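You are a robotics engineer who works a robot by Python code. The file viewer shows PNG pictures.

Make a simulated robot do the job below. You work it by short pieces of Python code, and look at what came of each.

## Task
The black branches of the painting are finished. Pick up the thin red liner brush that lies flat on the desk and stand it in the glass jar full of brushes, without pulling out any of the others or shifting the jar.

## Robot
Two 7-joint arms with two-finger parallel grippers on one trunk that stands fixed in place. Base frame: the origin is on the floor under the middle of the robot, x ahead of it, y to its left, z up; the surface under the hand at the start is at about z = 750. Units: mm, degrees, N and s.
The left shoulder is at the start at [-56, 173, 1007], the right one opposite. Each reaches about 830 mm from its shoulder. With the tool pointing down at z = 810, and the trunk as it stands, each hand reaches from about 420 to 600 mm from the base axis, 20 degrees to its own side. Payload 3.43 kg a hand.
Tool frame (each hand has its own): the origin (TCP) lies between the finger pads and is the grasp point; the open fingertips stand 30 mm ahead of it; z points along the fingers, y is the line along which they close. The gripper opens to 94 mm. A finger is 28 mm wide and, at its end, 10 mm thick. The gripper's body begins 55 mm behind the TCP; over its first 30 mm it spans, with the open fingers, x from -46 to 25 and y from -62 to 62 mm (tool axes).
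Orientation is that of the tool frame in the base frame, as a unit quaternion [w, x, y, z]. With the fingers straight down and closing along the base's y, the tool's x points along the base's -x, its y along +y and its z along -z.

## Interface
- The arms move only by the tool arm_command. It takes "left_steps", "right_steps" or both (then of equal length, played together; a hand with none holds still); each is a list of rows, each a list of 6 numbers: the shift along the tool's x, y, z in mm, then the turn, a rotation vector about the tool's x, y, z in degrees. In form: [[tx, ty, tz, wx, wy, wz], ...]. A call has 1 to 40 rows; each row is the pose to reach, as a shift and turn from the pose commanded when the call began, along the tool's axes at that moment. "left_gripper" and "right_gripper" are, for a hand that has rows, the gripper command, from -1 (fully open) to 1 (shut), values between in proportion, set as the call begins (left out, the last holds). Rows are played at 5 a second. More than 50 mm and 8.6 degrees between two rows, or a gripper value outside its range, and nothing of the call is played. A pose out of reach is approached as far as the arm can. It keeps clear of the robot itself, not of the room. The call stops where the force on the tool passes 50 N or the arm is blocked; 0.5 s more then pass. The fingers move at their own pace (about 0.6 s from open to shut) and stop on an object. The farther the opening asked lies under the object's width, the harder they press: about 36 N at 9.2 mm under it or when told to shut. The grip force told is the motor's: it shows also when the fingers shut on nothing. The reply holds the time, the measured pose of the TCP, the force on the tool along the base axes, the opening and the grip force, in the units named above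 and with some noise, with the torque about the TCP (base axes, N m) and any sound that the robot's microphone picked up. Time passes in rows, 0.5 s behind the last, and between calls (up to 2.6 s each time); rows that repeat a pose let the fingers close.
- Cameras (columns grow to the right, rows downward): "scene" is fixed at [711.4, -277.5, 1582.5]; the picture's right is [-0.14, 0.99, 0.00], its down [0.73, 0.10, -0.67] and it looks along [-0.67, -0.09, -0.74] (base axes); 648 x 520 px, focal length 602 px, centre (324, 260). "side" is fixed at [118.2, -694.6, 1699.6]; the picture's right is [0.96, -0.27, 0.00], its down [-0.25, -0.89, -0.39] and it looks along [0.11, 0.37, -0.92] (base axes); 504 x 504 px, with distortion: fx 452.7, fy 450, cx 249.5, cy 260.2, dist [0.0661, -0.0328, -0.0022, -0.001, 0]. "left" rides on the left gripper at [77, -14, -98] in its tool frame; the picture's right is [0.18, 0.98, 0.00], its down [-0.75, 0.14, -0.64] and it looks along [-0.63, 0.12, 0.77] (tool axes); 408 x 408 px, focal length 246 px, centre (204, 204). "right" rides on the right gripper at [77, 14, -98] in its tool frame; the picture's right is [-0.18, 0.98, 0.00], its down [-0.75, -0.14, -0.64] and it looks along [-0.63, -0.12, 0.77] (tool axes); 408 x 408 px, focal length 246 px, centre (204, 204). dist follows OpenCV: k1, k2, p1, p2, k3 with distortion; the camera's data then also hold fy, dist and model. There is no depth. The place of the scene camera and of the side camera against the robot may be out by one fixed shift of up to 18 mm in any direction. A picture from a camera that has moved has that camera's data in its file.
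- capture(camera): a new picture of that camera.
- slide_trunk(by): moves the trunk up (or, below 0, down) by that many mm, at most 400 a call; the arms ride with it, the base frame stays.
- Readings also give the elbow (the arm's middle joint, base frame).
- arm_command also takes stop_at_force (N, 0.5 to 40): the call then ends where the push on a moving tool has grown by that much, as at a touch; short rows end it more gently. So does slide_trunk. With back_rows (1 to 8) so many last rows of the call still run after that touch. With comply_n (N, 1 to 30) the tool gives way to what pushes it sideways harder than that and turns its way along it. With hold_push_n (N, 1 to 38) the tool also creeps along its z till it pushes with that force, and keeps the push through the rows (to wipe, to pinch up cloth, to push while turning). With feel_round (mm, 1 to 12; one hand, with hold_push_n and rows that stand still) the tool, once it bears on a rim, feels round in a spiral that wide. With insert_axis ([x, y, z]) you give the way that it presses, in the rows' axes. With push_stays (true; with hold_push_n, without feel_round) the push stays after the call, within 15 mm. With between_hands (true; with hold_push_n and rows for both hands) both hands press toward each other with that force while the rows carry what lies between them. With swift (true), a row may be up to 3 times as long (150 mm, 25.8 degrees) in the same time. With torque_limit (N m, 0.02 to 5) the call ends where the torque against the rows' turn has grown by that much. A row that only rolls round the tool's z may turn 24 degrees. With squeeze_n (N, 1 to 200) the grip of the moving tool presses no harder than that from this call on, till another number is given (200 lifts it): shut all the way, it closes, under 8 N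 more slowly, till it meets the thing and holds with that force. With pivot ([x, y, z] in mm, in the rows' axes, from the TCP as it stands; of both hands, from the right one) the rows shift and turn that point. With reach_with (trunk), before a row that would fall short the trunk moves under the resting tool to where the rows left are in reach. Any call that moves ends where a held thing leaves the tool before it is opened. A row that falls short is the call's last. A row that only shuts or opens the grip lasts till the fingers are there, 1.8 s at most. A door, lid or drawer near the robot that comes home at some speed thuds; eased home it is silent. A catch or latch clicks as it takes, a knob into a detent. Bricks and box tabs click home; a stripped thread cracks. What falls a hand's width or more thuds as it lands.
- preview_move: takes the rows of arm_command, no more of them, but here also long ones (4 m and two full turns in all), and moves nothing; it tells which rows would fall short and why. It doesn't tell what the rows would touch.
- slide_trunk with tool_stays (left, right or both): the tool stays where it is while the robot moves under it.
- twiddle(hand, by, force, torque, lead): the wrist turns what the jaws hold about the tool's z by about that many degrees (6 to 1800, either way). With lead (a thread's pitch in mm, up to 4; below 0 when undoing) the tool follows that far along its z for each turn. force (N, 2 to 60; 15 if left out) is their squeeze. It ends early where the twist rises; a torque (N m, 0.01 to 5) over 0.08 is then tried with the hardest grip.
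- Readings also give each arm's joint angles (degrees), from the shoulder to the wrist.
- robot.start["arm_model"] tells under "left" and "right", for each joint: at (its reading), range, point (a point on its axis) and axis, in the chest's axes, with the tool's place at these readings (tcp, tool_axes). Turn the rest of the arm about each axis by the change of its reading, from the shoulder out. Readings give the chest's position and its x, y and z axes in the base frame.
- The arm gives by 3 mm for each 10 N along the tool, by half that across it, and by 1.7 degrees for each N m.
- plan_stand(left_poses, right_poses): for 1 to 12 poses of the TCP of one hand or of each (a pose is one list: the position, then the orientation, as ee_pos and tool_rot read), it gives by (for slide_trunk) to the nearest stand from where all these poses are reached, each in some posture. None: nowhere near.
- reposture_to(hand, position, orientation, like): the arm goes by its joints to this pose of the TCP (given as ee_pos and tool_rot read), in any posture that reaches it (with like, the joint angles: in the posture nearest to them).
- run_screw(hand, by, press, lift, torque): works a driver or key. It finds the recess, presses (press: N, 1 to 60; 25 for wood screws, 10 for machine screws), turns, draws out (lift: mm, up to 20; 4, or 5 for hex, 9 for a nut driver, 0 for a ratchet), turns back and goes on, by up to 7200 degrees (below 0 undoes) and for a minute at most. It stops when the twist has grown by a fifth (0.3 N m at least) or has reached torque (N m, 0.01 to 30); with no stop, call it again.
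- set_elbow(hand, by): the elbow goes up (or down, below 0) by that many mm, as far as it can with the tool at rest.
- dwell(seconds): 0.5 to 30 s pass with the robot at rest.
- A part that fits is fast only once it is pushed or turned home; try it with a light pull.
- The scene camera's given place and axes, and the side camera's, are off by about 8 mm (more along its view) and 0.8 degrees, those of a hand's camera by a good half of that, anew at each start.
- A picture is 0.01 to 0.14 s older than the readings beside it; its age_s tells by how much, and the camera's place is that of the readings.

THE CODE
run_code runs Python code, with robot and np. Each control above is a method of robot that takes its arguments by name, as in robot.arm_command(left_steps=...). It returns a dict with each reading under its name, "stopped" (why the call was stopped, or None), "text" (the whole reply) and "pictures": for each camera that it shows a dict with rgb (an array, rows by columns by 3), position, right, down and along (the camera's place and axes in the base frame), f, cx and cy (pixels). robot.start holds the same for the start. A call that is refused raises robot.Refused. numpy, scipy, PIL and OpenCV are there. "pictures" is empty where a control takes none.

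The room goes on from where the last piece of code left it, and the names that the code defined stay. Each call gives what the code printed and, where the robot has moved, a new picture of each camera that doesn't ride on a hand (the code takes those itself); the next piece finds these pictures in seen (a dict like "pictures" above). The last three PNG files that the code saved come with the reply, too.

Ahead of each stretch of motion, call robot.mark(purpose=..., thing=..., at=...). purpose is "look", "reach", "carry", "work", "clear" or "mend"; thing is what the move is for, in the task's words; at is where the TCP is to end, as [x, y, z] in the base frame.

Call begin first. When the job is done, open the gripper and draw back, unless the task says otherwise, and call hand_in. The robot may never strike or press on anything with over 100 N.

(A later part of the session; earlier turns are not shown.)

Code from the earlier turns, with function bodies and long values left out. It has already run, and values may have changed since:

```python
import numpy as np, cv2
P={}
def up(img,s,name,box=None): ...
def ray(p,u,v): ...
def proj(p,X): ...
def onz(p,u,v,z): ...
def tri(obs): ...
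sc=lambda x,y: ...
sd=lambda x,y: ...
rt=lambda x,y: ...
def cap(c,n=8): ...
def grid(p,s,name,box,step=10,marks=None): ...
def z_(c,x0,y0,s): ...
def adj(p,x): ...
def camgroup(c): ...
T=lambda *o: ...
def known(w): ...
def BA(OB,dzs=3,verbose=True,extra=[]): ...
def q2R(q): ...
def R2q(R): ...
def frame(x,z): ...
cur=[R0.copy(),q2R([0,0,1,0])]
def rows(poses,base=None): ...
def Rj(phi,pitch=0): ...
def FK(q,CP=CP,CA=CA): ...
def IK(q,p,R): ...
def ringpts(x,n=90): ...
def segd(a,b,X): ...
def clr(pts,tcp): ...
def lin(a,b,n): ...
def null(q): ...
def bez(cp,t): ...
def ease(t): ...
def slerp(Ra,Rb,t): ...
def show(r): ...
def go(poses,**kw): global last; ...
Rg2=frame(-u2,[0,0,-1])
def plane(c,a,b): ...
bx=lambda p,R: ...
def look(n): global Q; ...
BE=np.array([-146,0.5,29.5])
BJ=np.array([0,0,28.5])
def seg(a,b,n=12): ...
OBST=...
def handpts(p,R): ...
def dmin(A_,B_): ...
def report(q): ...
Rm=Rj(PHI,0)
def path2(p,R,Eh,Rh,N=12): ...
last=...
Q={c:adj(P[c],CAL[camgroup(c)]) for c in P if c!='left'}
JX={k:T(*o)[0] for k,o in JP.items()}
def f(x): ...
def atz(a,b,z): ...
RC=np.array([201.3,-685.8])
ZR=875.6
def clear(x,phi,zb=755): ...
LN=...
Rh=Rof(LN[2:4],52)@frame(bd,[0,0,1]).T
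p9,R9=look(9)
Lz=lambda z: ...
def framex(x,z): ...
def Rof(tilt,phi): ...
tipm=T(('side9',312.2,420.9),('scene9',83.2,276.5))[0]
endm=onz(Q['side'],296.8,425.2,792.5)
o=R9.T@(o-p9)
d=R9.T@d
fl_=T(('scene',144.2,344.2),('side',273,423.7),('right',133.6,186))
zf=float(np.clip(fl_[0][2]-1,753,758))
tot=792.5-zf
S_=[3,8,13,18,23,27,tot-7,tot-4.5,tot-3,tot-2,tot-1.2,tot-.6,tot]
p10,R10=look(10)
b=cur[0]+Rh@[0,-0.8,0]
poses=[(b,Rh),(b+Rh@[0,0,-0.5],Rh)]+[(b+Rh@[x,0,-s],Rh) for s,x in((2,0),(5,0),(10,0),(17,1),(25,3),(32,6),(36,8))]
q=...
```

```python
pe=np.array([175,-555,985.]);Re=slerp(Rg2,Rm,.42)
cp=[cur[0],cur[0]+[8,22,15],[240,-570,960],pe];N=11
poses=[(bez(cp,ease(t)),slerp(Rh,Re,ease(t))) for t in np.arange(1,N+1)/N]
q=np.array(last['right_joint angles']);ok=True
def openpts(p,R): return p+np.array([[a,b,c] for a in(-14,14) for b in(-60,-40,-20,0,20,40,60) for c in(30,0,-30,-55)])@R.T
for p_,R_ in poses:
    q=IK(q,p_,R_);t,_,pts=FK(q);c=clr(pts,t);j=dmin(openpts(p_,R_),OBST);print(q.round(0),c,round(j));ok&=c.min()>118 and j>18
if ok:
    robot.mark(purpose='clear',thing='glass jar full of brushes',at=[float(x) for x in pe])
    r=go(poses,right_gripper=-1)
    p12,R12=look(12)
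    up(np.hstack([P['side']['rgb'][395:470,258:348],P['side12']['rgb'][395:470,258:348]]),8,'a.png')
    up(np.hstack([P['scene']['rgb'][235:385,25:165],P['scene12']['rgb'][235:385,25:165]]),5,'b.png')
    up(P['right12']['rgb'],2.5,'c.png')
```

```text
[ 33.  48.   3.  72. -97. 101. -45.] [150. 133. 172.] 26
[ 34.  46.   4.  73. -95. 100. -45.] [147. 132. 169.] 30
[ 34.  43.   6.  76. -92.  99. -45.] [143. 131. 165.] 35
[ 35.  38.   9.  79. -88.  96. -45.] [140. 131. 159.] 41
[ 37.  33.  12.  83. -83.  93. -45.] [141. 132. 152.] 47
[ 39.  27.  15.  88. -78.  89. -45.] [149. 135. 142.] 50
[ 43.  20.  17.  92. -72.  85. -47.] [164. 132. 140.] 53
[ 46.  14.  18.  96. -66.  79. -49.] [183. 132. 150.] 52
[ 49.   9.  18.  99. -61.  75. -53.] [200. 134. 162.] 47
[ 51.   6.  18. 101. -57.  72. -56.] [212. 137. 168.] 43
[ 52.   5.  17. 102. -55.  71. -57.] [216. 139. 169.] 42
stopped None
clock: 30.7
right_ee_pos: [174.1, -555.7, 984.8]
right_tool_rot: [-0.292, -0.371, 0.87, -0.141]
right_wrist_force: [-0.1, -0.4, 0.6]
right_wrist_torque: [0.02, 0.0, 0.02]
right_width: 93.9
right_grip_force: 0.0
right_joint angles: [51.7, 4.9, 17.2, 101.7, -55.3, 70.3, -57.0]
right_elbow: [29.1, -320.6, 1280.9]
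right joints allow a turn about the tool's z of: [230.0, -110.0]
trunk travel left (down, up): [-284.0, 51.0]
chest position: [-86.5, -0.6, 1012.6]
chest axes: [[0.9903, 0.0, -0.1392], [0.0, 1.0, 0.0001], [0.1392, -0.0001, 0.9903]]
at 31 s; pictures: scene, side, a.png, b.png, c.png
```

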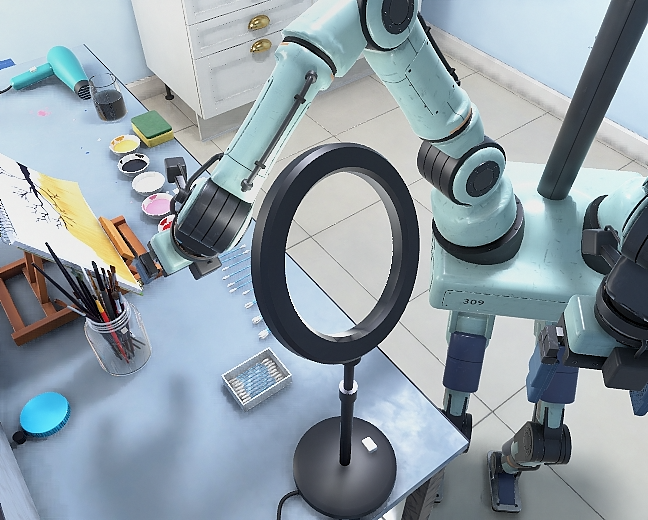

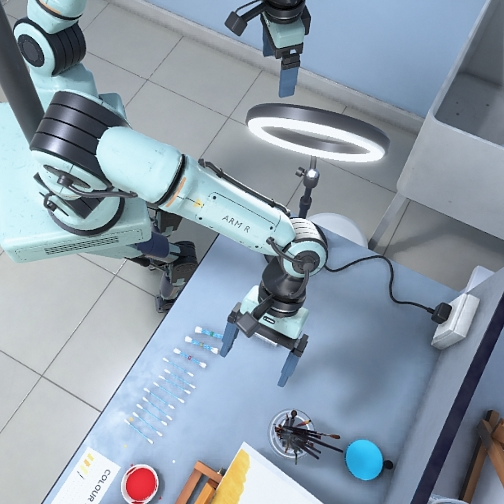

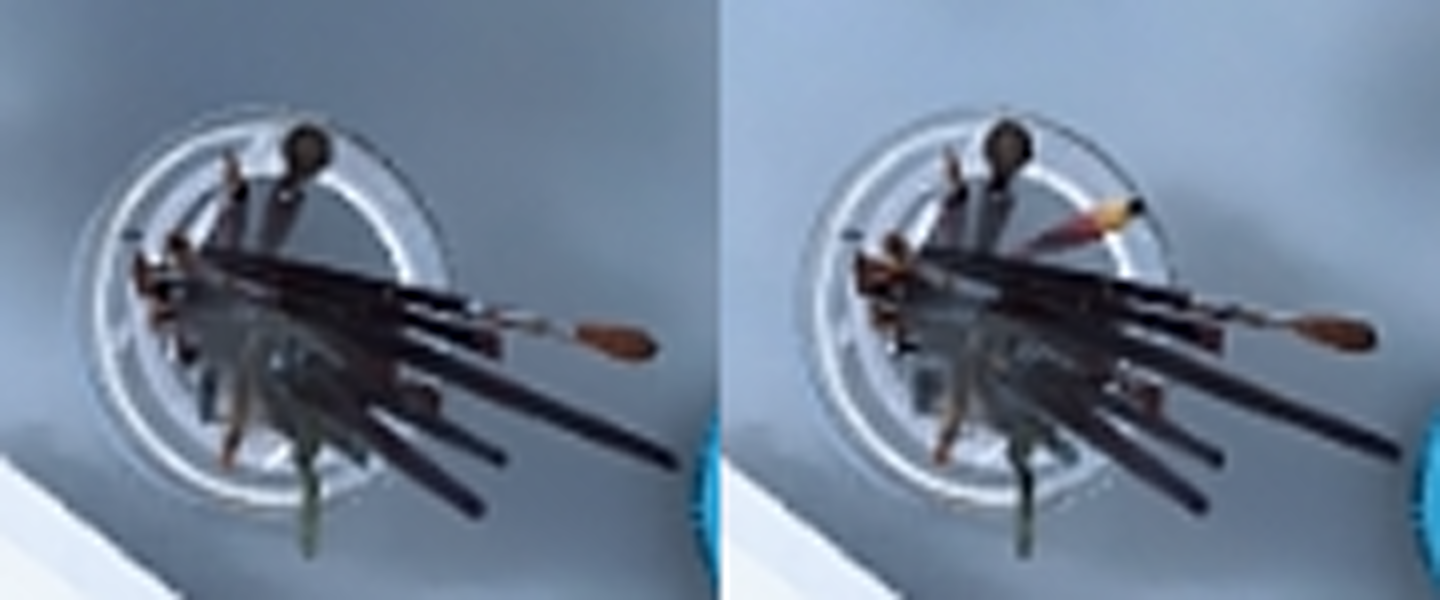

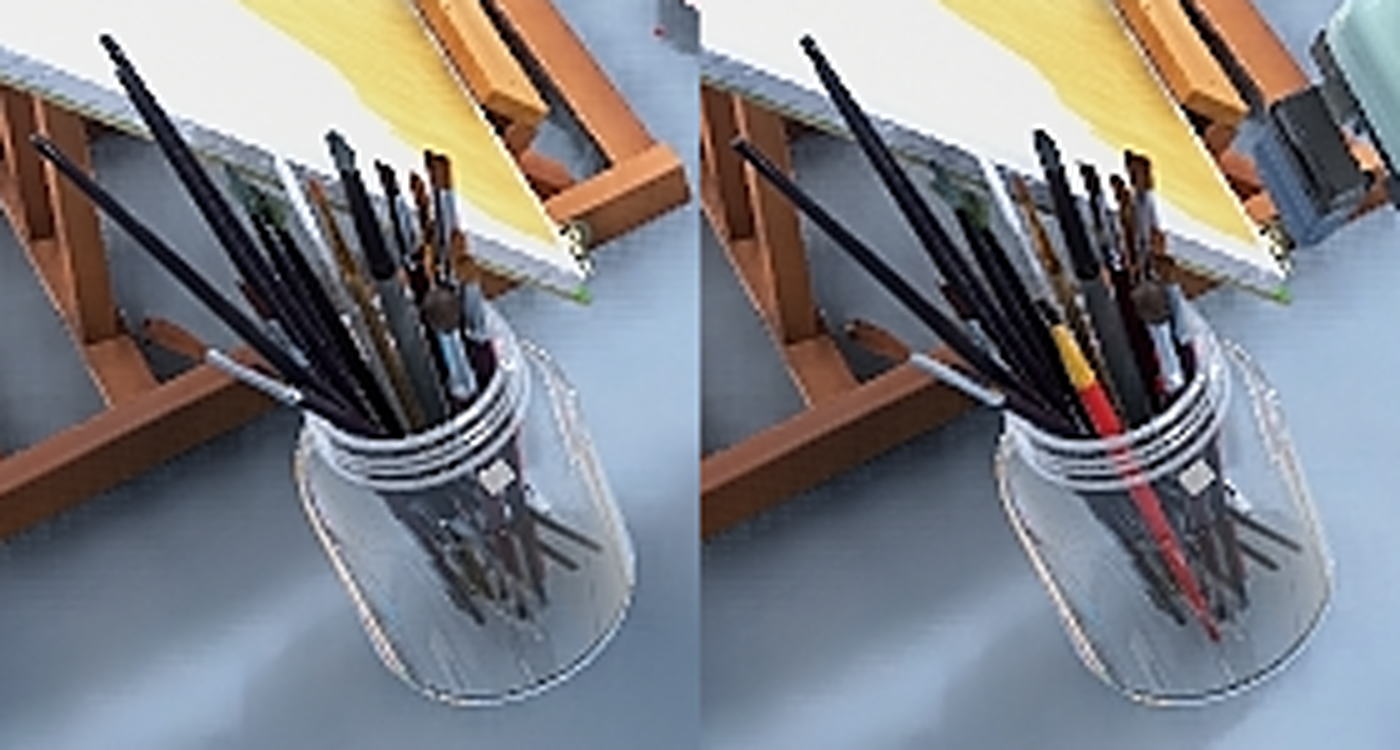

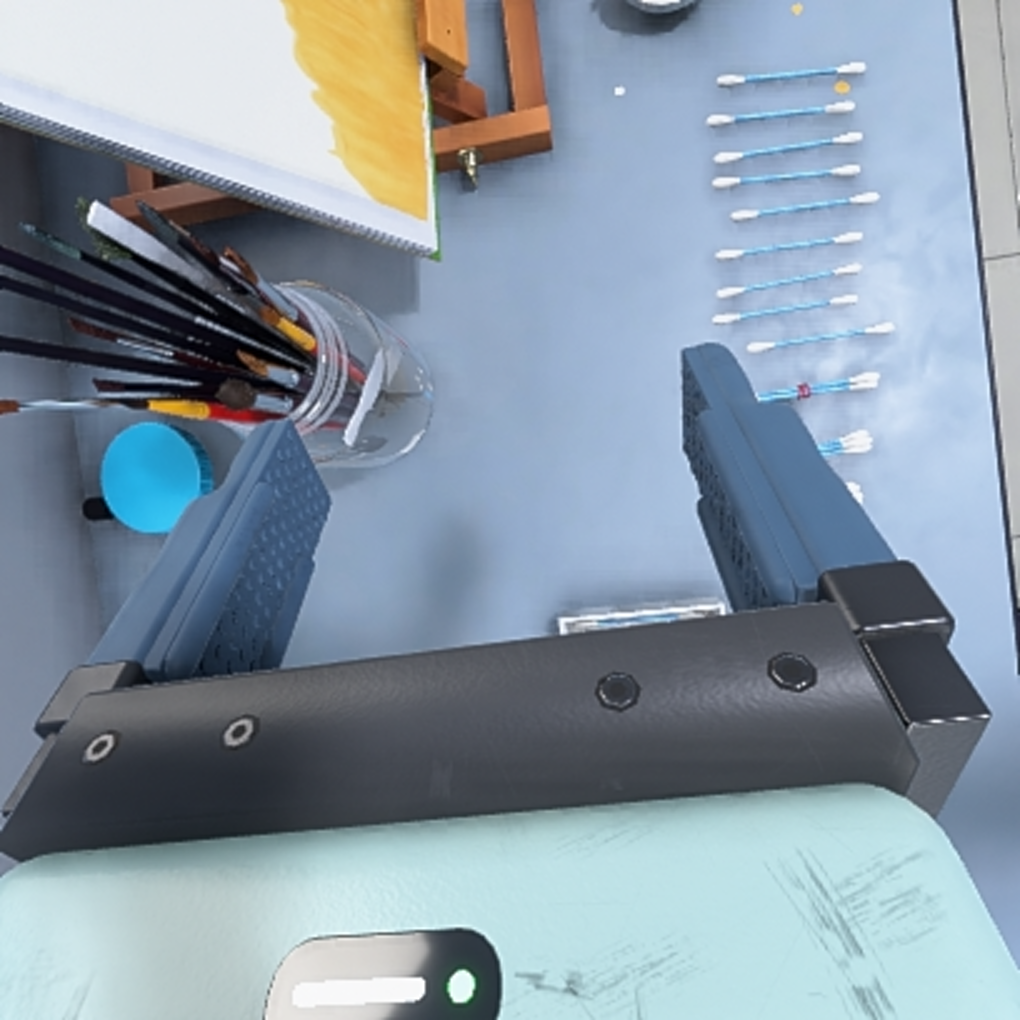

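```python
def shift(c,box):
    g=lambda p:cv2.cvtColor(p['rgb'],cv2.COLOR_RGB2GRAY).astype(np.float32)
    h=lambda a:(a-cv2.GaussianBlur(a,(0,0),2.5))[box[1]:box[3],box[0]:box[2]].copy()
    return cv2.findTransformECC(h(g(P[c])),h(g(P[c+'12'])),np.eye(2,3,dtype=np.float32),cv2.MOTION_TRANSLATION)[1][:,2]
print('jar base px',shift('scene',(100,364,152,380)),'rim px',shift('scene',(116,312,134,335)),'side',shift('side',(262,438,283,460)))
K=z_('scene12',25-140,235,5)
e_=T(K(1216,638),('side12',293.5,426.8));t_=T(K(1043,301),('side12',309.5,420.2));print(e_,t_)
v=t_[0]-e_[0];print('len',np.linalg.norm(v),'lean',np.degrees(np.arccos(v[2]/np.linalg.norm(v))))
```

```text
jar base px [0.3  0.39] rim px [0.18 0.07] side [-0.01 -0.23]
(array([ 218.4, -675.3,  754.3]), [0.2, 0.2]) (array([ 226.7, -675.5,  939.1]), [0.5, 0.5])
len 184.98640490587417 lean 2.5723666392953684
at 31 s; pictures: none, as the robot has not moved
```

Request:
hand_in()

```text
Handed in.
```

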